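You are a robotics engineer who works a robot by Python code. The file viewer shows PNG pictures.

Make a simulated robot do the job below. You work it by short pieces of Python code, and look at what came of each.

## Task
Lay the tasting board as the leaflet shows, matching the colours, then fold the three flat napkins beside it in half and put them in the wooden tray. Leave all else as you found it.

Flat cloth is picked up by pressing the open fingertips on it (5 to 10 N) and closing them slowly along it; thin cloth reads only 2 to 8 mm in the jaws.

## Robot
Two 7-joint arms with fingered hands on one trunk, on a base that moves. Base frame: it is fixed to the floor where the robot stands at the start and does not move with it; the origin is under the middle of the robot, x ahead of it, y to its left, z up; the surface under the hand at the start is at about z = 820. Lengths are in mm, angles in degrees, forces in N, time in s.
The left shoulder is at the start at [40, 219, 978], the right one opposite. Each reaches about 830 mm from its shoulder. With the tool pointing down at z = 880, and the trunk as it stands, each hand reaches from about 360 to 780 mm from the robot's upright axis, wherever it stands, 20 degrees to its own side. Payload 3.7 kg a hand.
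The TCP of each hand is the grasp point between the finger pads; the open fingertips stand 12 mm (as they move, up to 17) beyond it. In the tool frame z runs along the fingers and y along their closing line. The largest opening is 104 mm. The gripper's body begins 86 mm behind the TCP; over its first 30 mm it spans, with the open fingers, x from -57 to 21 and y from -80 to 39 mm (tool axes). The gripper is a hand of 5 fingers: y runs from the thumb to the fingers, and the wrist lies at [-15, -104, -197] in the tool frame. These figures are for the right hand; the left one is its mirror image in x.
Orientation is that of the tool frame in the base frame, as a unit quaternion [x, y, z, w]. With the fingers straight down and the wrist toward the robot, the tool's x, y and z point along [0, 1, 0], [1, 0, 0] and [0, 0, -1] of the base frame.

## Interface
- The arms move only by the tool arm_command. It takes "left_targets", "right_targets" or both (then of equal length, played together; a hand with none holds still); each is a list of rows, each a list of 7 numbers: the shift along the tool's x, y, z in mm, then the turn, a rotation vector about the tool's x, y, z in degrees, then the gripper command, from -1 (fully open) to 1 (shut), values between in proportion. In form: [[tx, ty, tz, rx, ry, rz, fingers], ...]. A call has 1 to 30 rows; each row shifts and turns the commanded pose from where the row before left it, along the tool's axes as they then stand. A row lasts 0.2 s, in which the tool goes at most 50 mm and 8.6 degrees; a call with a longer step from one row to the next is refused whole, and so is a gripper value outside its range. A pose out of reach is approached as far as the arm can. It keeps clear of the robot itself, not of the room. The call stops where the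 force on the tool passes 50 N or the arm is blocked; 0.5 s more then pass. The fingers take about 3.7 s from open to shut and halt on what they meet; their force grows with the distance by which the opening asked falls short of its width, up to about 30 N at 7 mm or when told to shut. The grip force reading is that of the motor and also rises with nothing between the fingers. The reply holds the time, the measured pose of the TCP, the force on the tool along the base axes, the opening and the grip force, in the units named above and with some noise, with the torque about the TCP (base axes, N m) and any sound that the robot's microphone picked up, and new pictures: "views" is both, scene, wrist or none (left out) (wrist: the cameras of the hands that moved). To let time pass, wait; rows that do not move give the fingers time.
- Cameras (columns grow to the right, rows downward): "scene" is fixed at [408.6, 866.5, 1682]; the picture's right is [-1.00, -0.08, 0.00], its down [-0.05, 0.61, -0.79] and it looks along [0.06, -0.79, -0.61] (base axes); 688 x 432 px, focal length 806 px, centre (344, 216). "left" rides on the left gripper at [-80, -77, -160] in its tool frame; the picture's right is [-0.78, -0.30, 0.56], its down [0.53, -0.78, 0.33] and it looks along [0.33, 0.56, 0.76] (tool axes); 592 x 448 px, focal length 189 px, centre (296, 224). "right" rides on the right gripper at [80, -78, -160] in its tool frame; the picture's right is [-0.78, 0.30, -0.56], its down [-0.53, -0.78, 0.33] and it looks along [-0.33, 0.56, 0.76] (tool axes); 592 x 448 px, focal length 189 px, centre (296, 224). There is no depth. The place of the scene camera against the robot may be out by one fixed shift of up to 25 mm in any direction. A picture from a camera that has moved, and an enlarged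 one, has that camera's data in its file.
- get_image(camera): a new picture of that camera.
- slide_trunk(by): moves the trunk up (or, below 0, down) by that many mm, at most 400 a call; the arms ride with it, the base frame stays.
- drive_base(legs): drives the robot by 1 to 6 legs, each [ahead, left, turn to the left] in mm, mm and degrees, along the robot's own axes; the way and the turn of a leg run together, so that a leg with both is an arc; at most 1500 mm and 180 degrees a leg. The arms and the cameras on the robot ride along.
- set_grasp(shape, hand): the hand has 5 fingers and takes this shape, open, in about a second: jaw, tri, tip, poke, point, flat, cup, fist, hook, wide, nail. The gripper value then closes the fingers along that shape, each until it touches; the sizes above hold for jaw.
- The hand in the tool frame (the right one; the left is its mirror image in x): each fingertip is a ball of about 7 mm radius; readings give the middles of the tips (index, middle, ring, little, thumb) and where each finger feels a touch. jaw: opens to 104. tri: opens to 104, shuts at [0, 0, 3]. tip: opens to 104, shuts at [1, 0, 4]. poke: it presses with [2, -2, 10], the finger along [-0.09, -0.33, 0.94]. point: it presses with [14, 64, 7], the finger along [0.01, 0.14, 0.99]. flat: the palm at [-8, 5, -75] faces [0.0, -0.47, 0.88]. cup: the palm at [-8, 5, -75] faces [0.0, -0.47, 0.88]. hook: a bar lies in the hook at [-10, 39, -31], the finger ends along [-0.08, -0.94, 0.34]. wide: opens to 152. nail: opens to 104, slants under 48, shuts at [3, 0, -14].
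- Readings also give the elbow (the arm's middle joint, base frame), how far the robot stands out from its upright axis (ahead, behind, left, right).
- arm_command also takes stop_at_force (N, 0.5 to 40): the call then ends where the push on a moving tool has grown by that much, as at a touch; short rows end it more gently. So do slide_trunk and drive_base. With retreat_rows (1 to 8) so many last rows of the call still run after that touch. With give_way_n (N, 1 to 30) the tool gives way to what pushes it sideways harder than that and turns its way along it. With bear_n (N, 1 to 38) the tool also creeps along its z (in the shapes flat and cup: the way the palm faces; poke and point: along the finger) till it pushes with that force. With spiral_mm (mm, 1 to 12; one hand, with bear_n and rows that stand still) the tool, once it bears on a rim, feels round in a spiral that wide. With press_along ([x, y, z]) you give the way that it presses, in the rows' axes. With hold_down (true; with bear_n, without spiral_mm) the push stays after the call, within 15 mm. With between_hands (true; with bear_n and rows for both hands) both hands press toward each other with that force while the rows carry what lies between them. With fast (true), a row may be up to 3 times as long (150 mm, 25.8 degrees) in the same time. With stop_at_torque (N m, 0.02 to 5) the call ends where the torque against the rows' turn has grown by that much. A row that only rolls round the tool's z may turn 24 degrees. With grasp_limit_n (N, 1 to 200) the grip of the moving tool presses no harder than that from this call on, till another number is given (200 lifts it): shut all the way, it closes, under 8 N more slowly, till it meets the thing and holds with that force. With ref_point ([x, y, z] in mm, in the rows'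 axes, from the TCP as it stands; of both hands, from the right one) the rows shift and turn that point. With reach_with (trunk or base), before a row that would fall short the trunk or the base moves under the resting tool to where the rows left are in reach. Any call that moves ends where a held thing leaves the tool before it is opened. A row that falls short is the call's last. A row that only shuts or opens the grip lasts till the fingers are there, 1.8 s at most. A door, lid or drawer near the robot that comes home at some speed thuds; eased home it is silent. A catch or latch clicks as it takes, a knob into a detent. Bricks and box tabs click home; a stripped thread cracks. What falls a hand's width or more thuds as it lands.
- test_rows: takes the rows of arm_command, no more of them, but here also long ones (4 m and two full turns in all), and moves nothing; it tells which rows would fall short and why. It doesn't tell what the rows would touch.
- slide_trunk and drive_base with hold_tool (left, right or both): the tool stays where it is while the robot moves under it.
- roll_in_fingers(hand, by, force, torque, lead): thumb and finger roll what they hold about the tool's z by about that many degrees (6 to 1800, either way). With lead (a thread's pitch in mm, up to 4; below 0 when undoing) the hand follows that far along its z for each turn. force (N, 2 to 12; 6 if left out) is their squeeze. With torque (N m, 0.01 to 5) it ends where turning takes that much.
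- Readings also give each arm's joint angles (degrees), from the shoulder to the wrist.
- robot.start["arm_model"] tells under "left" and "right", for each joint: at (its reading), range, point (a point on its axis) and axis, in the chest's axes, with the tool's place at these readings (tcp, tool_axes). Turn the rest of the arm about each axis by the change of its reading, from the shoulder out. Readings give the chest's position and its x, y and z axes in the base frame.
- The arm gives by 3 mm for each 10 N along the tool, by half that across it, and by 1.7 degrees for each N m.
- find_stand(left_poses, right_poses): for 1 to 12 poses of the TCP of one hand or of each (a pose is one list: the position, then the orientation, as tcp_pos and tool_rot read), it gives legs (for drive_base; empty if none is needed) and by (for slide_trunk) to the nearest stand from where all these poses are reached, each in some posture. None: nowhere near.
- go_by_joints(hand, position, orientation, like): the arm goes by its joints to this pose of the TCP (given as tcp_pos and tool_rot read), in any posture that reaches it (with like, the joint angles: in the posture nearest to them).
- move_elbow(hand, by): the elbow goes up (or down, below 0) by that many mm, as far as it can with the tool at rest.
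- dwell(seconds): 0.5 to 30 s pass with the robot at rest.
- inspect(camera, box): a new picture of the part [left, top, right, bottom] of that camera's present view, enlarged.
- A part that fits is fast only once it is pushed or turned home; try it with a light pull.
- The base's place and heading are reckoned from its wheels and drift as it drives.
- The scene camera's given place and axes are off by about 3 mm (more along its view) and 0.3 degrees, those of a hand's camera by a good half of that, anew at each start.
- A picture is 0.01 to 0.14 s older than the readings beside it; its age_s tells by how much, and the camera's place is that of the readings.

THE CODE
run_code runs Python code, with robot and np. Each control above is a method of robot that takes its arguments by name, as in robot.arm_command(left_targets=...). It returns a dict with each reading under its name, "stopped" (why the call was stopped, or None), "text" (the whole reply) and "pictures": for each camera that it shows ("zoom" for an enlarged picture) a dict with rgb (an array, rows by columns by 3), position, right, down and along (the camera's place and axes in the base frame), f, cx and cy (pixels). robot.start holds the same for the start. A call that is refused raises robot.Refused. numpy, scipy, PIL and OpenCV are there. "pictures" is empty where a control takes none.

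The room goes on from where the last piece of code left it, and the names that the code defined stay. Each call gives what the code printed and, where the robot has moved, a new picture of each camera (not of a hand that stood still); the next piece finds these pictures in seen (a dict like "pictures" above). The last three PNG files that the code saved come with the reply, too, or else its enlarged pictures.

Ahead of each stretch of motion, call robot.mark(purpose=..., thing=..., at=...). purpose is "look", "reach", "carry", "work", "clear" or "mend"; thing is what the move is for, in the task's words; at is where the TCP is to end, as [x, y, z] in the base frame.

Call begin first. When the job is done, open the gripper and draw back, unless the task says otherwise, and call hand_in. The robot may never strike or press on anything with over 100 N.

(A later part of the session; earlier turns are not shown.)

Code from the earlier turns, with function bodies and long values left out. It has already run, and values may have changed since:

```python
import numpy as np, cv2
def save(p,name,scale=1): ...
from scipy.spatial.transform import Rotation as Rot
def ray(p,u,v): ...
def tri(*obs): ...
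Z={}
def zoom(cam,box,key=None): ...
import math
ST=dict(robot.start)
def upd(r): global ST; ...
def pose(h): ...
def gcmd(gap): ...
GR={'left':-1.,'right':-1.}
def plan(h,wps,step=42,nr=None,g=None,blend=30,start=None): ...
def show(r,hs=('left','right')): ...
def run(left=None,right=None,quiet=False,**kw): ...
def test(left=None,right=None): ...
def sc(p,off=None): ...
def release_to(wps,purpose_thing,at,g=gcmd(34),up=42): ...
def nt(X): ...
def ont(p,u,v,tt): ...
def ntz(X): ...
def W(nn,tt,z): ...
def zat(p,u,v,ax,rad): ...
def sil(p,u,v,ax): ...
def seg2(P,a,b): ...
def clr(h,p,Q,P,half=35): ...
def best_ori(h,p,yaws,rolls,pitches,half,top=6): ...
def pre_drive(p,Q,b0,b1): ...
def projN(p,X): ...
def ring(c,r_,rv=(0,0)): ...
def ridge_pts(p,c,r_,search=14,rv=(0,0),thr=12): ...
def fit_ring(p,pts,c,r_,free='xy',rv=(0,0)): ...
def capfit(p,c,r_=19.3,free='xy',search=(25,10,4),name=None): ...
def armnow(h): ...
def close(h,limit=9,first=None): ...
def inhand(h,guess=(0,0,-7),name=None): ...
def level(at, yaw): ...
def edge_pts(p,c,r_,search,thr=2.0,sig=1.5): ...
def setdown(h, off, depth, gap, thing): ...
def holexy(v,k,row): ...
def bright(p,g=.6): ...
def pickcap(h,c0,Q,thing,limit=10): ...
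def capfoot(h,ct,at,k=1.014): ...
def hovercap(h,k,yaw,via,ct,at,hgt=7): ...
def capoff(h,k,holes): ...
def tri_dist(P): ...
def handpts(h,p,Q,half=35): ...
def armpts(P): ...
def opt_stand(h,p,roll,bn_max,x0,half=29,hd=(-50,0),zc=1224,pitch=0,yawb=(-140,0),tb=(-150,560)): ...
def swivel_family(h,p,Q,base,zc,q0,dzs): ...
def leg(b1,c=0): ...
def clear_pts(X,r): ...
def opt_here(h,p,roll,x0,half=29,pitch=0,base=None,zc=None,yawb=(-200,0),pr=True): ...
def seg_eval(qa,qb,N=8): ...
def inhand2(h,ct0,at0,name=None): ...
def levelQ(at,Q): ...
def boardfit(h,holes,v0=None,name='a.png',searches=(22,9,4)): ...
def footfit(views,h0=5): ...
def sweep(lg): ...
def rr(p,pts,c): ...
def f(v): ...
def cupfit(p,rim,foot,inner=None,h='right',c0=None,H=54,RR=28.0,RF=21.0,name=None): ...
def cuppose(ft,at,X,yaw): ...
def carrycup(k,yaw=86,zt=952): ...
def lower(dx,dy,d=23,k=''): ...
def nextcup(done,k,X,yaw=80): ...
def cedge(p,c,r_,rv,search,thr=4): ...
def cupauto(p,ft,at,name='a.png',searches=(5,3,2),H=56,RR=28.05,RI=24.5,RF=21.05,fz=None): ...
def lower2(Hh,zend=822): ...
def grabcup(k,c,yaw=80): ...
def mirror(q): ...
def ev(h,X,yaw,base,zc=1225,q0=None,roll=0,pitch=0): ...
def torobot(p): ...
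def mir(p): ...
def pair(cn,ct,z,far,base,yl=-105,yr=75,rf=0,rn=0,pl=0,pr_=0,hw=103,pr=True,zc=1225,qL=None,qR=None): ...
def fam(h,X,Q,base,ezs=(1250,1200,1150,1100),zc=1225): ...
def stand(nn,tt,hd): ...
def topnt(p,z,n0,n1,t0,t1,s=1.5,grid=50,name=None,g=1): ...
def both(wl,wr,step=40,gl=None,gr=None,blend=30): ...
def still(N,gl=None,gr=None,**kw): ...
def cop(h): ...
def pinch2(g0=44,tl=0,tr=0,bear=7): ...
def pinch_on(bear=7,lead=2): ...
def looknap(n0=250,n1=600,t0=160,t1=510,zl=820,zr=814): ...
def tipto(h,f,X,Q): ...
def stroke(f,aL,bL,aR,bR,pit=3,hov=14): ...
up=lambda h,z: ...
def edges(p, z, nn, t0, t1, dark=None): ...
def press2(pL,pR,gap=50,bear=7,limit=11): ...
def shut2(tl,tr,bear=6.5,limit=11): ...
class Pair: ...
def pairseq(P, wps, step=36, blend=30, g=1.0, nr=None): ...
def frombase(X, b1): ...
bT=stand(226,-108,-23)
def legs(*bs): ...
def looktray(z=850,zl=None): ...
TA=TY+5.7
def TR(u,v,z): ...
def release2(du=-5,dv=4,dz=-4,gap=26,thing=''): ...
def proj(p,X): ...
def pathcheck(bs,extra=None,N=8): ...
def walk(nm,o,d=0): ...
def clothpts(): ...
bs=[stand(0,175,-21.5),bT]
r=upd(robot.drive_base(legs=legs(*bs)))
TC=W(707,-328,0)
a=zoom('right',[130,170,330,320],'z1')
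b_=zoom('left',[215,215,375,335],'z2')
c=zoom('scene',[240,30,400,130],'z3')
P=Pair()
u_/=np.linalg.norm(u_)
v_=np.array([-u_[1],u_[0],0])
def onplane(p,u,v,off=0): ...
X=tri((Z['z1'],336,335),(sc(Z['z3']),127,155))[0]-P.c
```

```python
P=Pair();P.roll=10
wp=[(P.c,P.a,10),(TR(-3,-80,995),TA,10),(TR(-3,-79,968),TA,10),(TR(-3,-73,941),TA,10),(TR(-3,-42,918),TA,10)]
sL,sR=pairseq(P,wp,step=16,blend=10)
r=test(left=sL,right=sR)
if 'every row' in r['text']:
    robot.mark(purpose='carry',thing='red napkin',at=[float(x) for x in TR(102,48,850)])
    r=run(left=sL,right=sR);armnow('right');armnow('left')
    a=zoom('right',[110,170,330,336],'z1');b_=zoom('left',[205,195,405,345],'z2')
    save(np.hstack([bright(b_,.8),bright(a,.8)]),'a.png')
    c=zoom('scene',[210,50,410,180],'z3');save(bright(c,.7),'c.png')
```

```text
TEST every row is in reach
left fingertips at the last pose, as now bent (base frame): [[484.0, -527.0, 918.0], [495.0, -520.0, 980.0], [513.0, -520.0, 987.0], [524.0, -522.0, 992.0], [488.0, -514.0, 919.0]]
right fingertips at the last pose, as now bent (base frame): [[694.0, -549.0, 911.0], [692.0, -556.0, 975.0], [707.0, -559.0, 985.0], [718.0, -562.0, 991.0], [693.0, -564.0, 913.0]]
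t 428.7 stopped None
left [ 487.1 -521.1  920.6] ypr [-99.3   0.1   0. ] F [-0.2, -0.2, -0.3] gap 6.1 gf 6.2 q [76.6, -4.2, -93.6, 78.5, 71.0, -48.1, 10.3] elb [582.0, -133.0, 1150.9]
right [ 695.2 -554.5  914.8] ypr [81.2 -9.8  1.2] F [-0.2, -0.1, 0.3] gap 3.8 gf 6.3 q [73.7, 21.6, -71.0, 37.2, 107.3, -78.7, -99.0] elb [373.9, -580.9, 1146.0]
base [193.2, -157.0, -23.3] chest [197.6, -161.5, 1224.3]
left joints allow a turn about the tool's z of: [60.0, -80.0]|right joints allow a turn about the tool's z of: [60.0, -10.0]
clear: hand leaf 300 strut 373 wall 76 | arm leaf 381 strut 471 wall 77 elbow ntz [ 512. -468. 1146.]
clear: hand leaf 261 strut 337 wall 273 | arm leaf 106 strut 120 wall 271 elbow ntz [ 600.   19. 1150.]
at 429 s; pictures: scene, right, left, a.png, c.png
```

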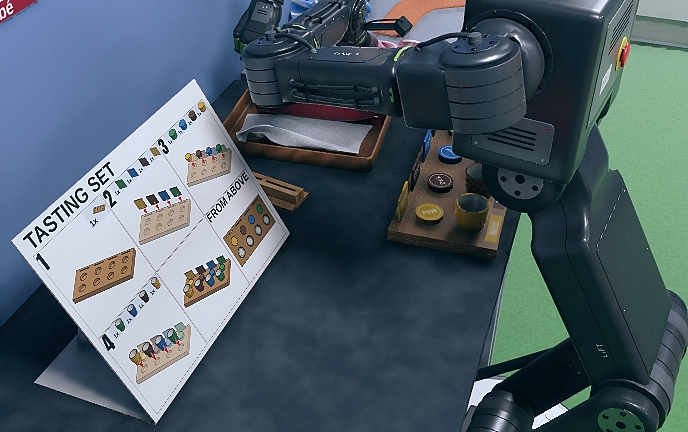

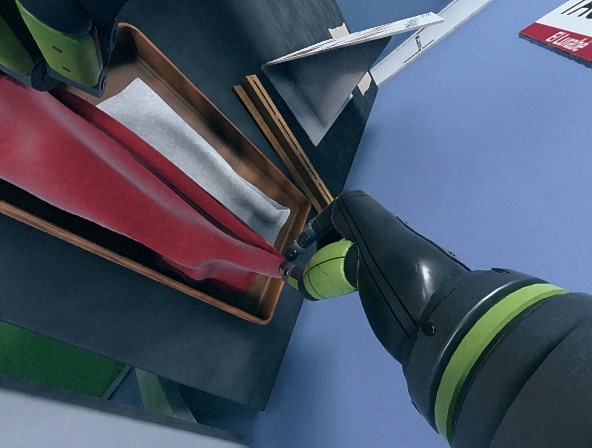

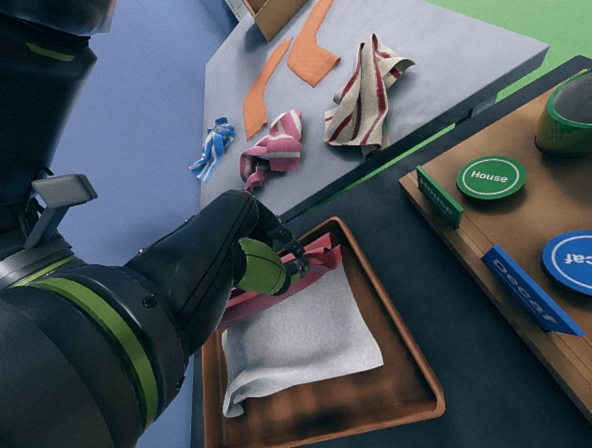

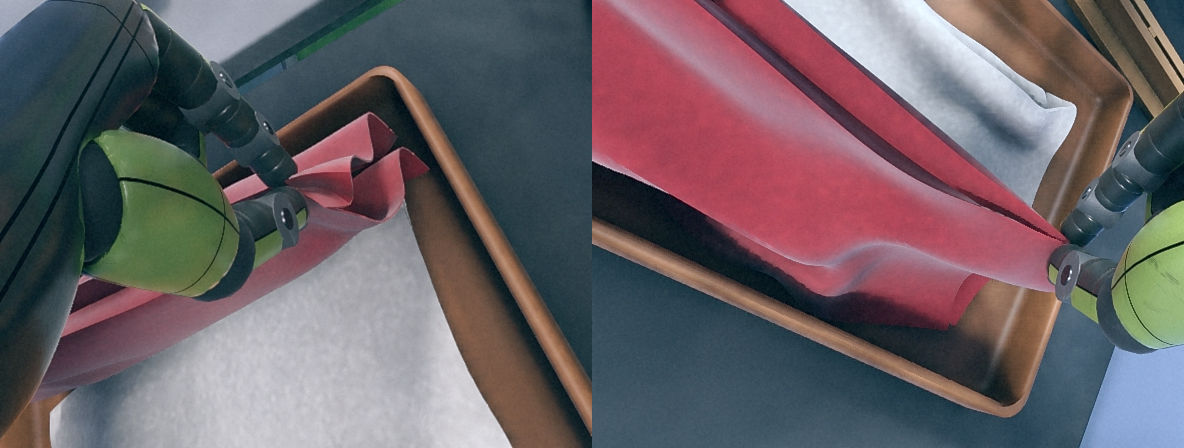

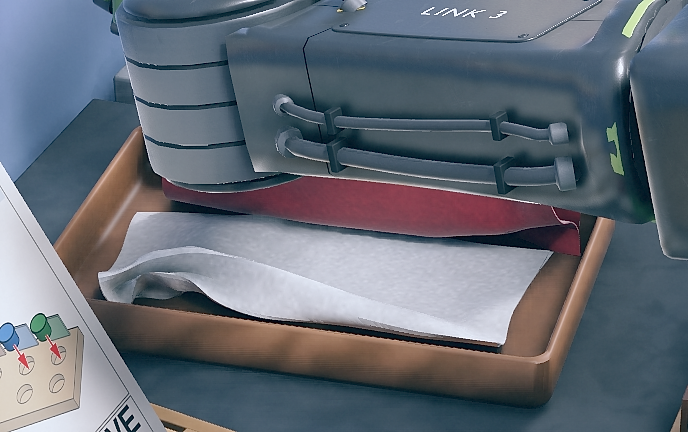

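```python
P=Pair();P.roll=10
wp=[(P.c,P.a,10),(TR(-3,-8,918),TA,10),(TR(-3,22,898),TA,10),(TR(-3,41,874),TA,10),(TR(-3,50,856),TA,10)]
sL,sR=pairseq(P,wp,step=14,blend=10)
r=test(left=sL,right=sR)
if 'every row' in r['text']:
    r=run(left=sL,right=sR);armnow('right');armnow('left')
    a=zoom('right',[110,170,330,336],'z1');b_=zoom('left',[205,175,405,325],'z2')
    save(np.hstack([bright(b_,.8),bright(a,.8)]),'a.png')
    c=zoom('scene',[210,50,410,180],'z3');save(bright(c,.7),'c.png');pl,pr=looktray(830,836)
```

```text
TEST every row is in reach
left fingertips at the last pose, as now bent (base frame): [[498.0, -437.0, 856.0], [510.0, -429.0, 918.0], [528.0, -429.0, 925.0], [539.0, -431.0, 930.0], [502.0, -423.0, 857.0]]
right fingertips at the last pose, as now bent (base frame): [[709.0, -458.0, 849.0], [707.0, -465.0, 913.0], [722.0, -468.0, 923.0], [733.0, -470.0, 929.0], [707.0, -473.0, 852.0]]
t 431.8 stopped None
left [ 501.7 -430.   859.3] ypr [-99.3   0.    0. ] F [0.0, -0.3, -0.1] gap 6.1 gf 6.1 q [67.8, 11.6, -95.0, 94.0, 59.9, -46.0, 12.1] elb [602.1, -46.0, 1104.0]
right [ 709.8 -463.2  853.8] ypr [81.4 -9.9  1.2] F [-0.4, -0.1, 0.0] gap 3.8 gf 6.0 q [67.8, 15.6, -74.5, 42.3, 105.1, -67.4, -92.6] elb [385.1, -551.1, 1111.9]
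base [193.2, -157.0, -23.3] chest [197.8, -160.5, 1223.8]
left joints allow a turn about the tool's z of: [100.0, -130.0]|right joints allow a turn about the tool's z of: [40.0, -10.0]
clear: hand leaf 220 strut 278 wall 85 | arm leaf 289 strut 372 wall 86 elbow ntz [ 515. -435. 1111.]
clear: hand leaf 170 strut 244 wall 282 | arm leaf 88 strut 98 wall 273 elbow ntz [ 598.  108. 1103.]
at 432 s; pictures: scene, right, left, a.png, c.png, b.png
```

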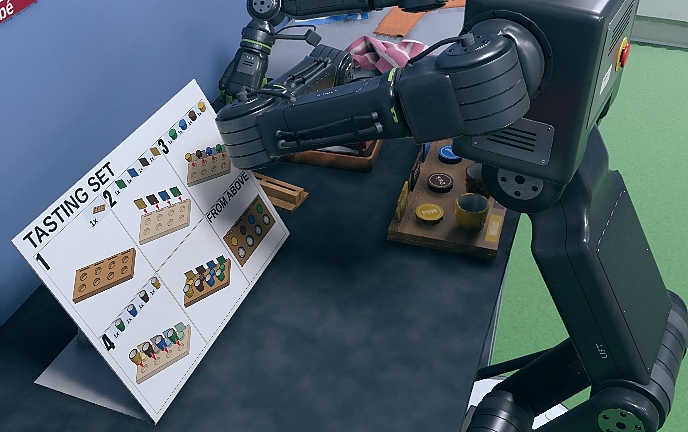

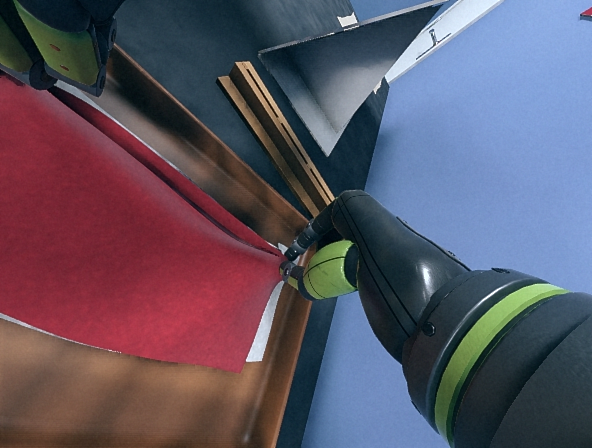

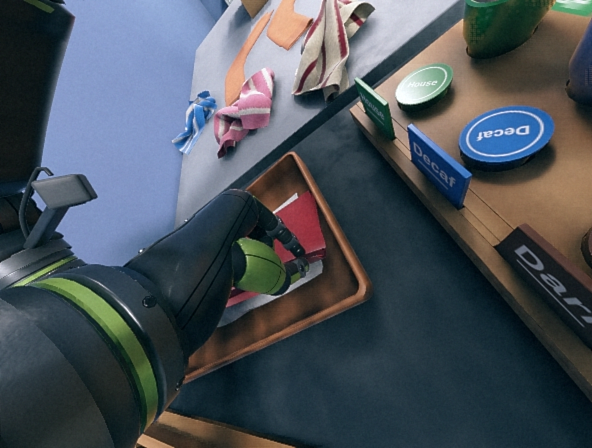

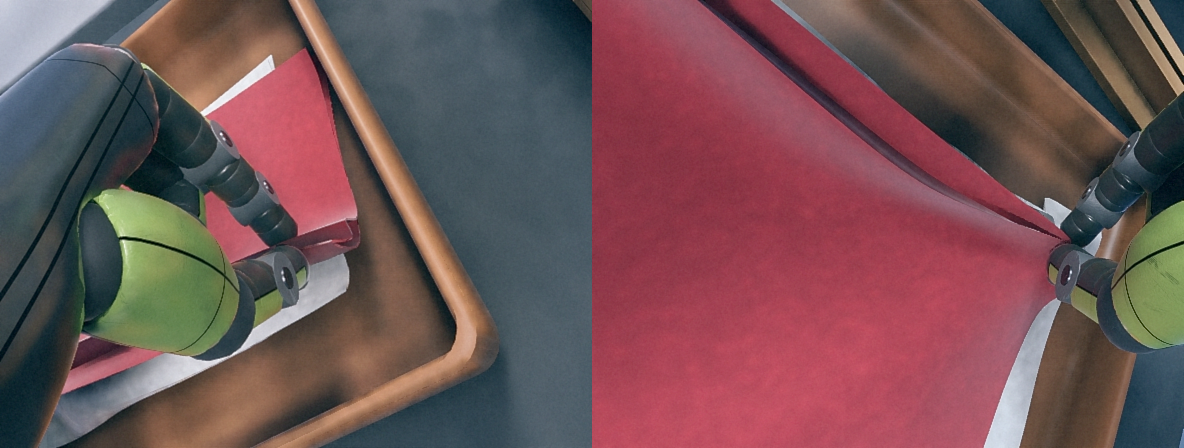

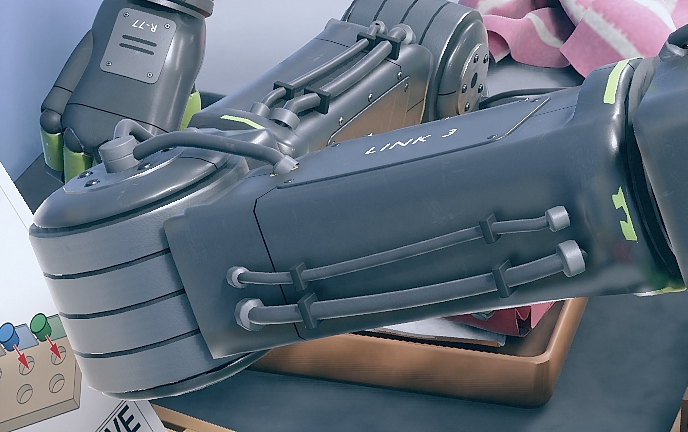

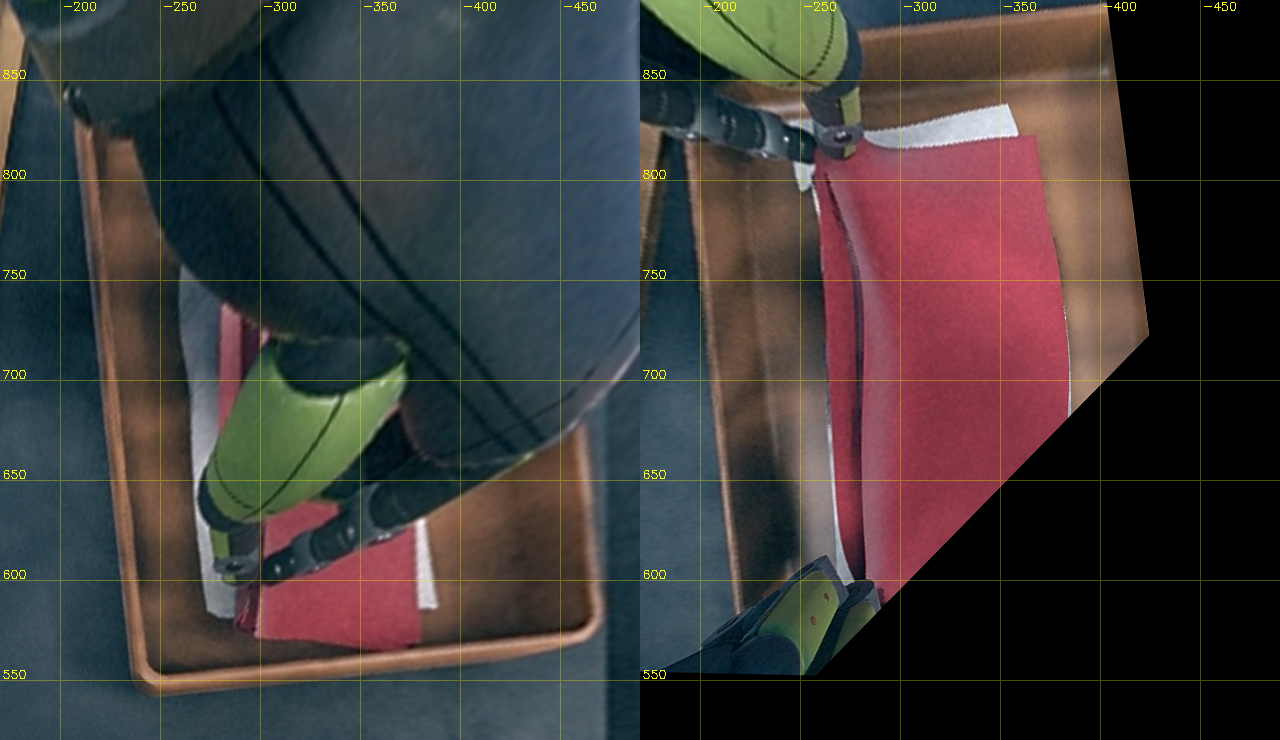

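```python
robot.mark(purpose='carry',thing='red napkin',at=[float(x) for x in pose('right')[0]+TR(5,2,-5)-TC])
r=release2(du=5,dv=2,dz=-5,thing='red napkin')
pl,pr=looktray(830,836)
a=zoom('right',[40,180,300,376],'z1');b_=zoom('left',[205,195,385,345],'z2')
save(np.hstack([bright(b_,.8),bright(a,.8)]),'a.png')
c=zoom('scene',[210,70,410,200],'z3');save(bright(c,.7),'c.png')
```

```text
t 433.8 stopped None
left [ 506.8 -428.9  854.6] ypr [-99.3   0.    0. ] F [-0.4, 0.0, -0.4] gap 25.5 gf 0.1 q [67.5, 12.0, -95.1, 93.1, 60.6, -45.2, 10.7] elb [601.9, -44.0, 1103.0]
right [ 715.1 -462.5  849.2] ypr [81.4 -9.9  1.2] F [0.1, 0.0, 0.3] gap 28.1 gf 0.1 q [67.8, 13.6, -74.2, 38.7, 105.2, -67.8, -94.5] elb [391.0, -541.9, 1112.0]
base [193.2, -157.0, -23.3] chest [197.9, -160.4, 1223.8]
left_mean force: [-0.39, 0.0, -0.29]|right_mean force: [-0.02, -0.15, 0.21]|left joints allow a turn about the tool's z of: [100.0, -110.0]|right joints allow a turn about the tool's z of: [40.0, -10.0]
t 436.0 stopped None
left [ 487.6 -420.5  979. ] ypr [-99.3   0.    0. ] F [-0.5, 0.1, -0.7] gap 25.5 gf 0.1 q [79.5, 13.5, -87.7, 105.7, 68.7, -57.1, 18.9] elb [622.0, -44.0, 1167.8]
right [ 695.8 -454.1  973.6] ypr [81.1 -9.9  1. ] F [-0.1, -0.1, 0.0] gap 27.3 gf 0.0 q [77.0, 24.2, -74.1, 62.1, 105.8, -72.7, -75.7] elb [368.1, -593.0, 1162.1]
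base [193.2, -157.0, -23.3] chest [197.7, -160.6, 1223.5]
left joints allow a turn about the tool's z of: [110.0, -140.0]|right joints allow a turn about the tool's z of: [240.0, -50.0]
at 436 s; pictures: scene, right, left, b.png, a.png, c.png
```

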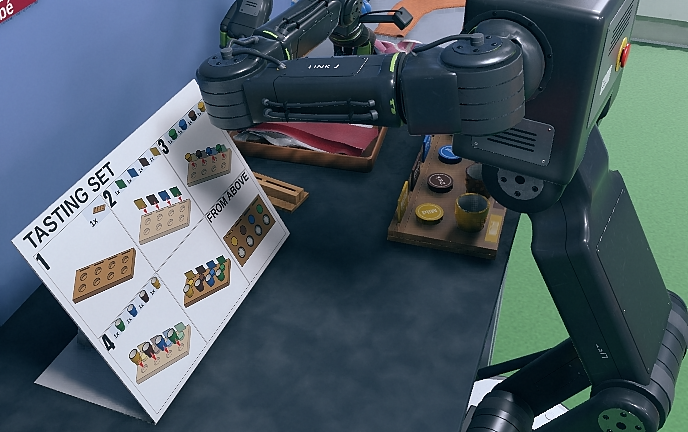

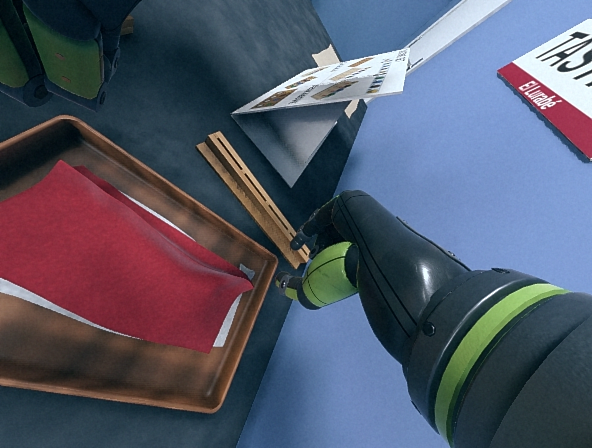

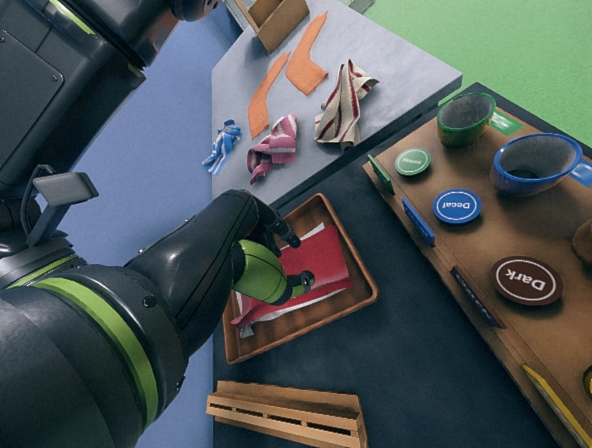

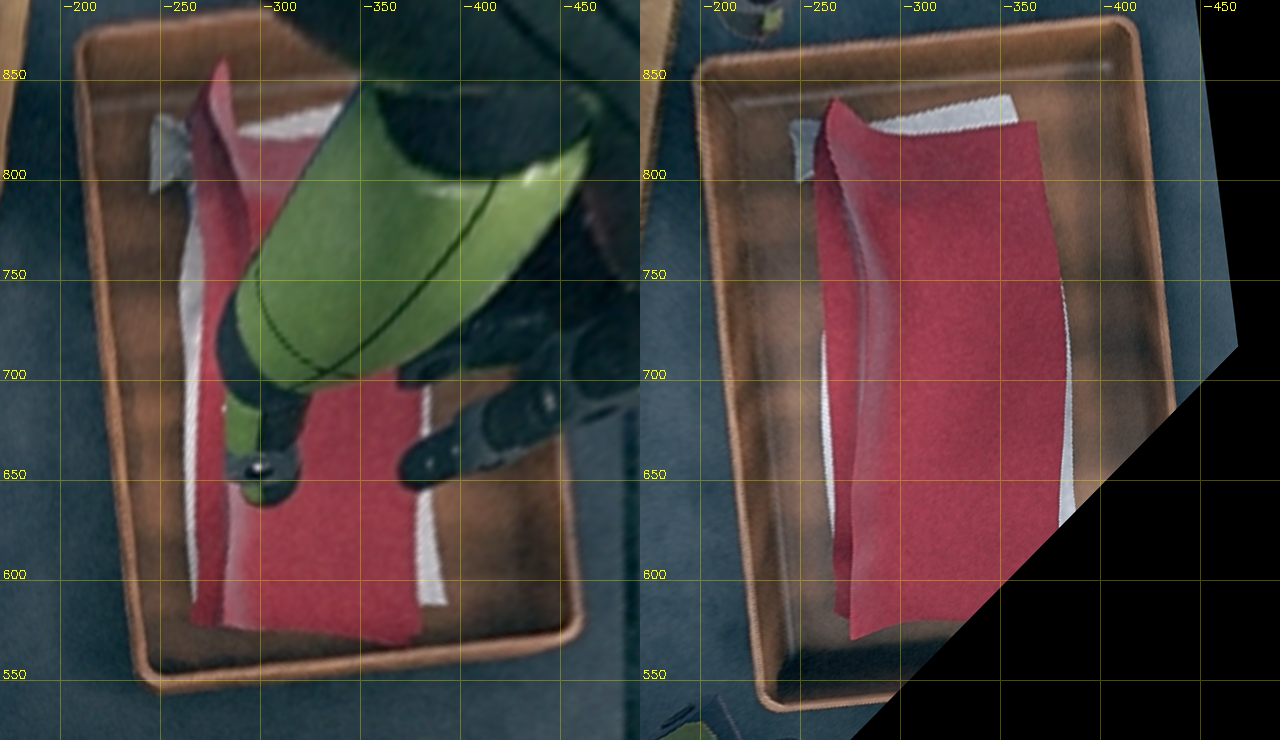

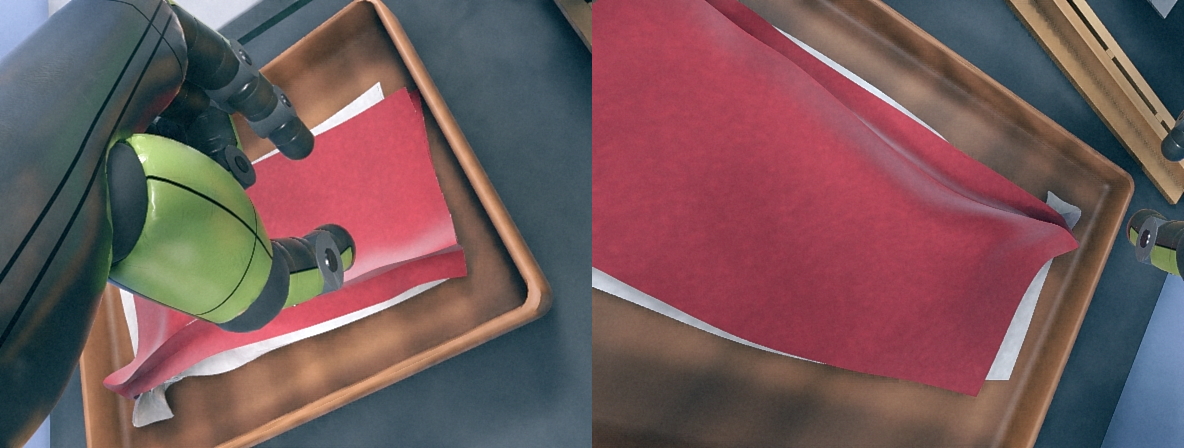

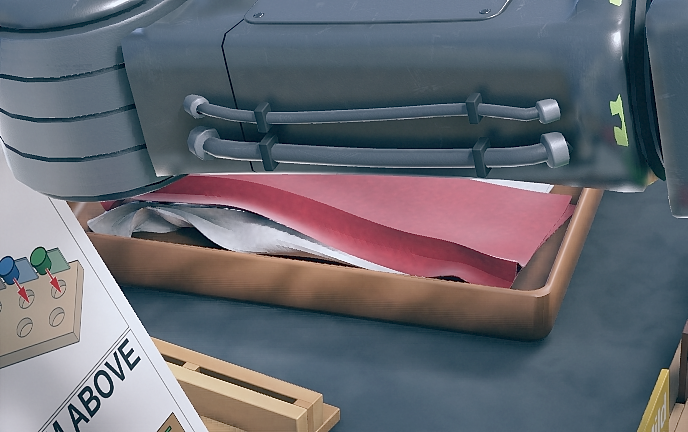

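```python
def uvz(X):
    a=math.radians(TA);D=X-TC;return np.round([D[0]*math.cos(a)+D[1]*math.sin(a),-D[0]*math.sin(a)+D[1]*math.cos(a),X[2]],1)
L_,R_,S_=Z['z2'],Z['z1'],sc(Z['z3'])
for nm,obs in[('red tip',[(L_,104,383),(R_,486,243)]),('white tip',[(L_,135,426),(R_,489,210)]),('white tip2',[(L_,174,417),(R_,457,192)]),('red near fold',[(L_,466,275),(S_,512,287)]),('red near ridge',[(L_,458,246),(S_,517,262)]),('white tipS',[(R_,489,210),(S_,89,224)]),('red corner',[(L_,407,87),(S_,572,197)])]:
    X,e=tri(*obs);print(nm,uvz(X),np.round(e,1))
a=zoom('scene',[215,110,315,160],'z4');save(bright(a,.7),'a.png')
a=zoom('left',[222,300,282,345],'z5');b_=zoom('right',[200,245,280,305],'z6');save(np.hstack([bright(a,.7),bright(b_,.7)]),'b.png')
a=zoom('scene',[330,110,400,160],'z7');save(bright(a,.7),'c.png')
```

```text
red tip [119.8  41.9 865.1] [1.4 1.4]
white tip [124.9  68.5 839.5] [1.3 1.3]
white tip2 [101.9  71.5 826.9] [1.3 1.3]
red near fold [-128.5   74.9  835.8] [7.1 7.1]
red near ridge [-131.    62.3  844.2] [4.5 4.5]
white tipS [124.3  68.5 835.2] [1.5 1.5]
red corner [-141.7  -44.2  825.4] [4.4 4.4]
at 436 s; pictures: a.png, b.png, c.png
```

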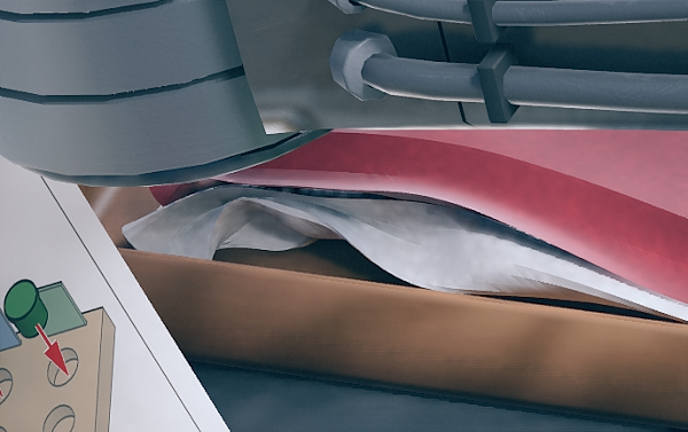

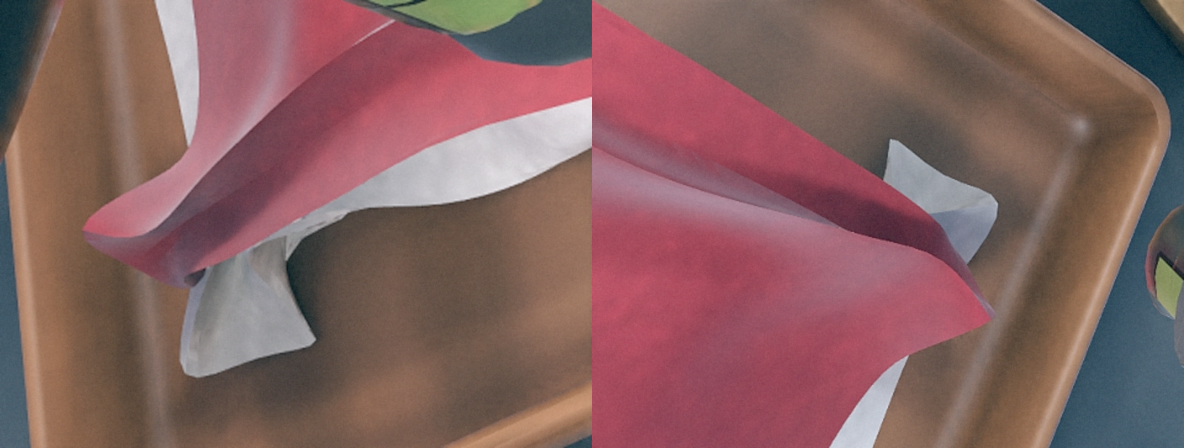

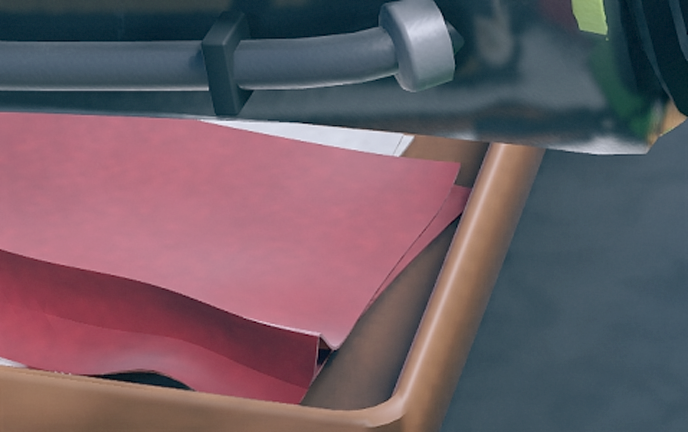

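```python
p_,R_=pose('right');print(uvz(p_),ST['right_fingertips'])
Q=R_*Rot.from_euler('x',1.5,degrees=True)
X=tipto('right','index',TR(114,63,833),Q);print(uvz(X),uvz(X+Q.apply(ST['right_fingertips'][4])))
s=plan('right',[(X+[0,0,55],Q),(X+[0,0,6],Q)],step=22,blend=15)
r=test(right=s)
if 'every row' in r['text']:
    robot.mark(purpose='reach',thing='folded napkins',at=[float(x) for x in X])
    r=run(right=s,stop_at_force=5) if False else run(right=s);armnow('right')
    a=zoom('right',[200,215,340,321],'z1');b_=zoom('left',[212,285,292,345],'z2');save(np.hstack([bright(b_,.8),bright(a,.8)]),'a.png')
    c=zoom('scene',[215,100,335,170],'z4');save(bright(c,.7),'c.png')
```

```text
[ 87.3  56.9 973.6] [[0.0, 19.8, 4.2], [-9.3, -3.9, -47.0], [-24.7, -6.6, -55.2], [-36.0, -7.3, -61.9], [-0.1, -20.7, 3.1]]
[113.2  43.4 838. ] [113.7  22.6 835.8]
TEST every row is in reach
right fingertips at the last pose, as now bent (base frame): [[723.0, -452.0, 839.0], [720.0, -474.0, 892.0], [733.0, -478.0, 903.0], [743.0, -481.0, 911.0], [716.0, -493.0, 842.0]]
t 438.3 stopped None
right [ 719.1 -470.9  844. ] ypr [81.2 -9.7  2.5] F [0.1, 0.2, 0.2] gap 27.3 gf 0.0 q [68.4, 11.4, -74.3, 33.2, 104.9, -68.5, -97.1] elb [398.1, -532.0, 1114.0]
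base [193.2, -157.0, -23.3] chest [197.9, -160.4, 1224.7]
right joints allow a turn about the tool's z of: [40.0, -10.0]
clear: hand leaf 230 strut 282 wall 74 | arm leaf 291 strut 375 wall 75 elbow ntz [ 524. -413. 1114.]
at 438 s; pictures: scene, right, a.png, c.png
```

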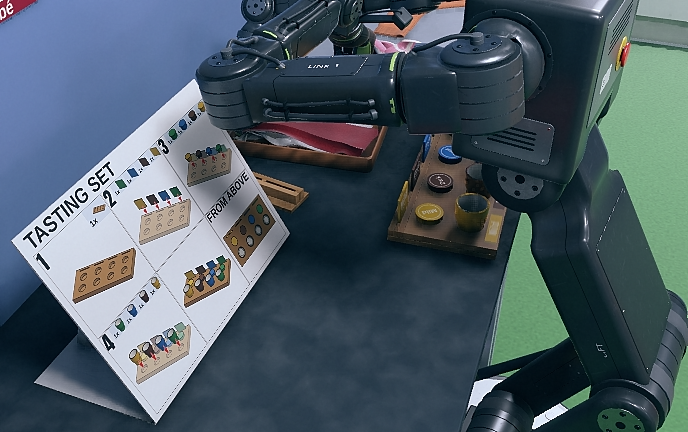

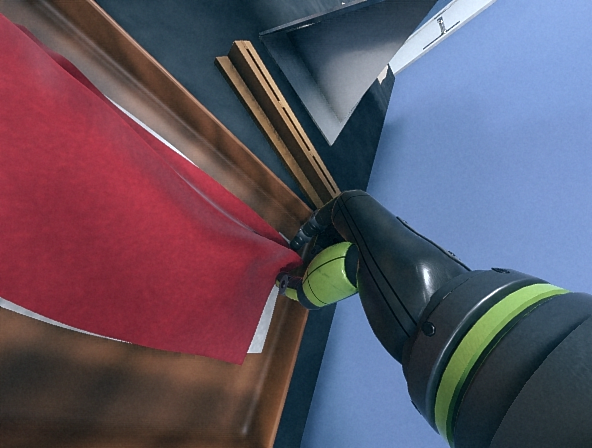

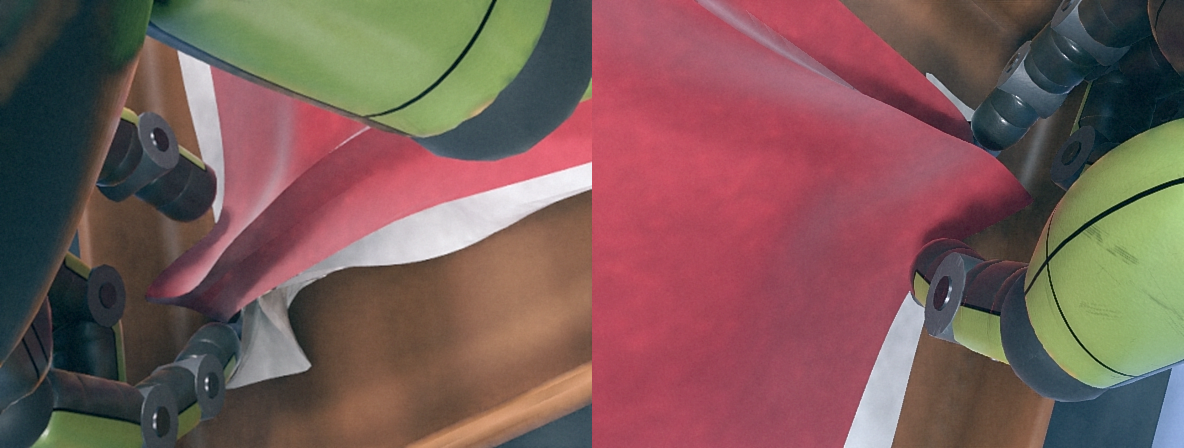

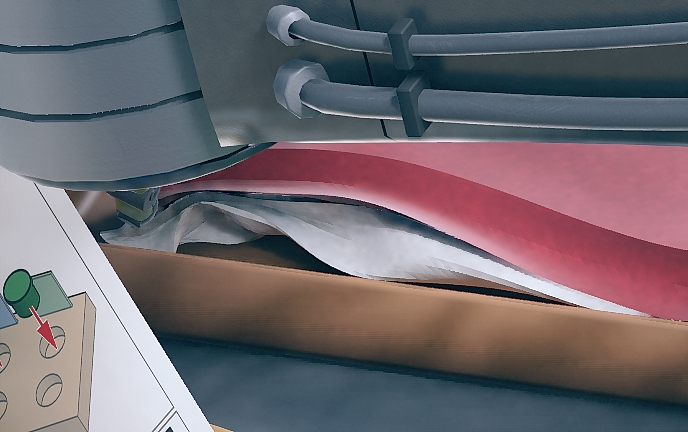

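```python
p_,R_=pose('right');g=GR['right']
robot.mark(purpose='work',thing='folded napkins',at=[float(x) for x in p_+TR(12,2,-7)-TC])
d=R_.inv().apply(TR(-4,1,-3)-TC)
r=upd(robot.arm_command(right_targets=[[*map(float,d),0,0,0,g]]+[[0,0,0,0,0,0,g]]*4,bear_n=3.5));show(r,['right']);cop('right');print(uvz(pose('right')[0]))
a=zoom('right',[200,215,340,321],'z1');b_=zoom('left',[212,285,292,345],'z2');save(np.hstack([bright(b_,.8),bright(a,.8)]),'a.png')
c=zoom('scene',[215,100,335,170],'z4');save(bright(c,.7),'c.png')
```

```text
t 439.7 stopped None
right [ 716.7 -470.7  834.4] ypr [81.2 -9.6  2.5] F [-0.2, 0.0, 0.9] gap 27.3 gf 0.0 q [67.4, 11.1, -74.1, 32.6, 104.7, -68.0, -97.9] elb [397.0, -529.8, 1109.9]
base [193.2, -157.0, -23.3] chest [197.7, -160.2, 1224.7]
left_mean force: [-0.32, 0.23, -0.59]|right_mean force: [0.15, -0.14, 0.52]|right joints allow a turn about the tool's z of: [40.0, -10.0]
right F tool [ 0.  -0.1 -0.9] T [-16.   4.  23.] centre of pressure x,y [ 4.4 17.6]
[110.6  43.8 834.4]
at 440 s; pictures: scene, right, a.png, c.png
```

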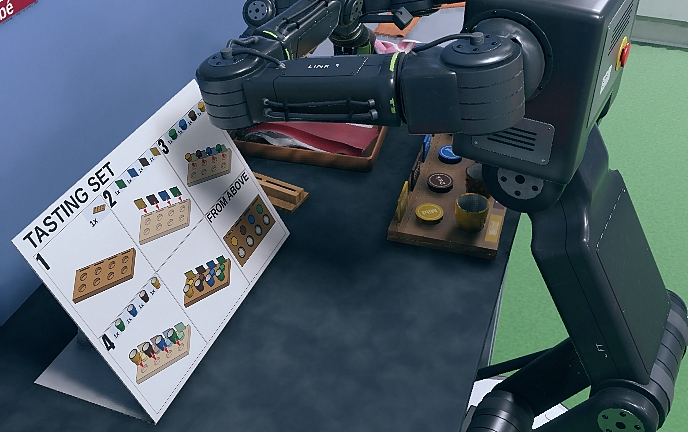

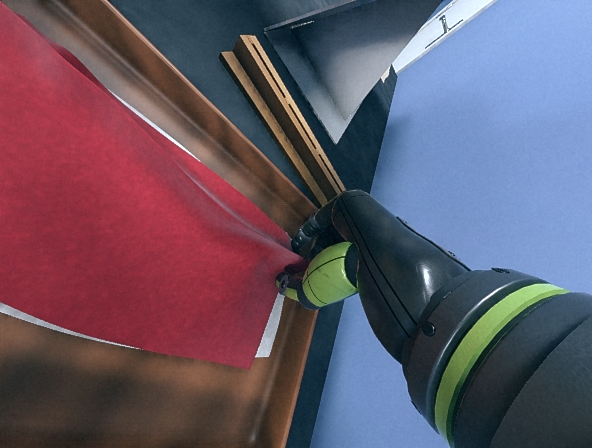

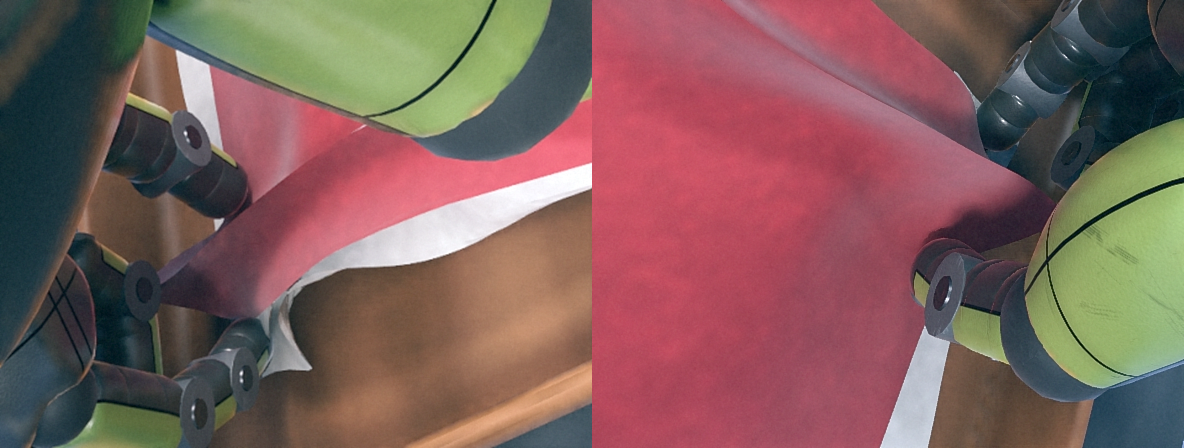

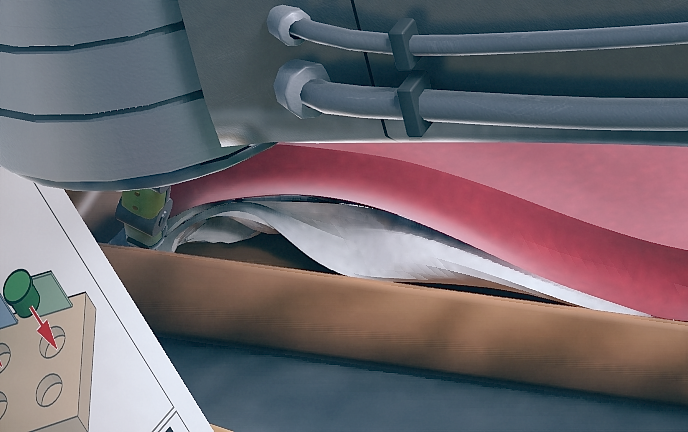

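```python
p_,R_=pose('right');g=GR['right']
d=R_.inv().apply(TR(17,1,0)-TC)/4
r=upd(robot.arm_command(right_targets=[[0,0,0,0,0,0,g]]*4+[[*map(float,d),0,0,0,g]]*4,bear_n=3.5));show(r,['right']);cop('right');print(uvz(pose('right')[0]))
a=zoom('right',[200,215,340,321],'z1');b_=zoom('left',[212,285,292,345],'z2');save(np.hstack([bright(b_,.8),bright(a,.8)]),'a.png')
c=zoom('scene',[215,100,335,170],'z4');save(bright(c,.7),'c.png')
```

```text
t 441.8 stopped None
right [ 732.9 -471.3  833.2] ypr [81.2 -9.8  2.6] F [0.2, -0.4, 0.3] gap 23.8 gf 4.0 q [70.8, -0.6, -71.8, 8.4, 106.3, -71.7, -110.1] elb [429.9, -474.1, 1127.1]
base [193.2, -157.0, -23.3] chest [198.1, -160.1, 1224.7]
right hand out of reach, approached as far as the arm can: row 8 (row 8: the arm is stretched; short by 1.0 mm and 0.0 degrees)|right joints allow a turn about the tool's z of: [0.0, 0.0]
right F tool [-0.3 -0.4 -0.2] T [-46.  37.  -4.] centre of pressure x,y [157.9 195.2]
[126.7  45.8 833.2]
at 442 s; pictures: scene, right, a.png, c.png
```

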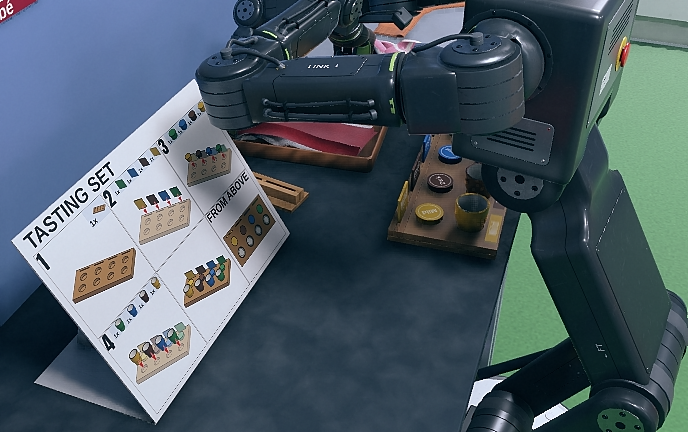

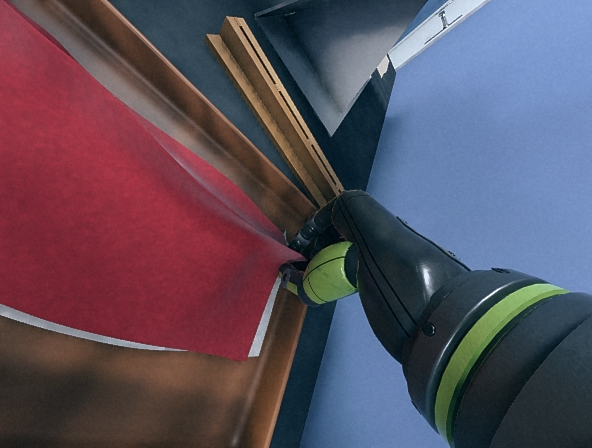

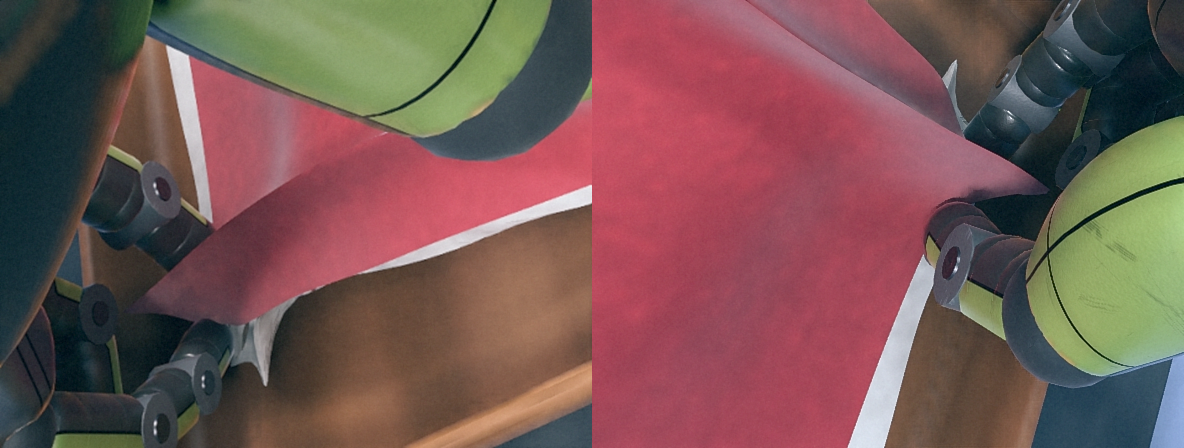

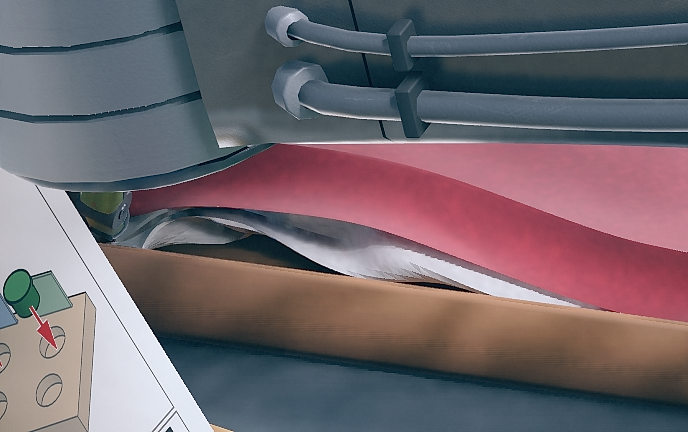

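```python
p_,R_=pose('right');Q=R_*Rot.from_euler('x',-1.5,degrees=True)
s=plan('right',[(p_+[0,0,45],R_),(TR(87,57,974),Q)],step=22,blend=15,g=gcmd(34))
r=test(right=s)
robot.mark(purpose='clear',thing='folded napkins',at=[float(x) for x in s[-1][0]])
r=run(right=s)
pl,pr=looktray(830,836)
a=zoom('right',[40,180,300,376],'z1');b_=zoom('left',[205,195,385,345],'z2')
save(np.hstack([bright(b_,.8),bright(a,.8)]),'a.png')
c=zoom('scene',[210,70,410,200],'z3');save(bright(c,.7),'c.png')
```

```text
TEST every row is in reach
right fingertips at the last pose, as now bent (base frame): [[696.0, -442.0, 970.0], [694.0, -458.0, 1026.0], [708.0, -463.0, 1036.0], [718.0, -465.0, 1044.0], [692.0, -467.0, 973.0]]
t 444.1 stopped None
right [ 694.  -454.9  973.8] ypr [81.  -9.9  1.3] F [0.2, -0.1, 0.2] gap 31.0 gf 0.1 q [76.1, 24.3, -72.9, 62.6, 104.3, -73.2, -75.2] elb [365.9, -594.0, 1161.0]
base [193.2, -157.0, -23.3] chest [197.6, -160.7, 1225.7]
right joints allow a turn about the tool's z of: [130.0, -50.0]
at 444 s; pictures: scene, right, b.png, a.png, c.png
```

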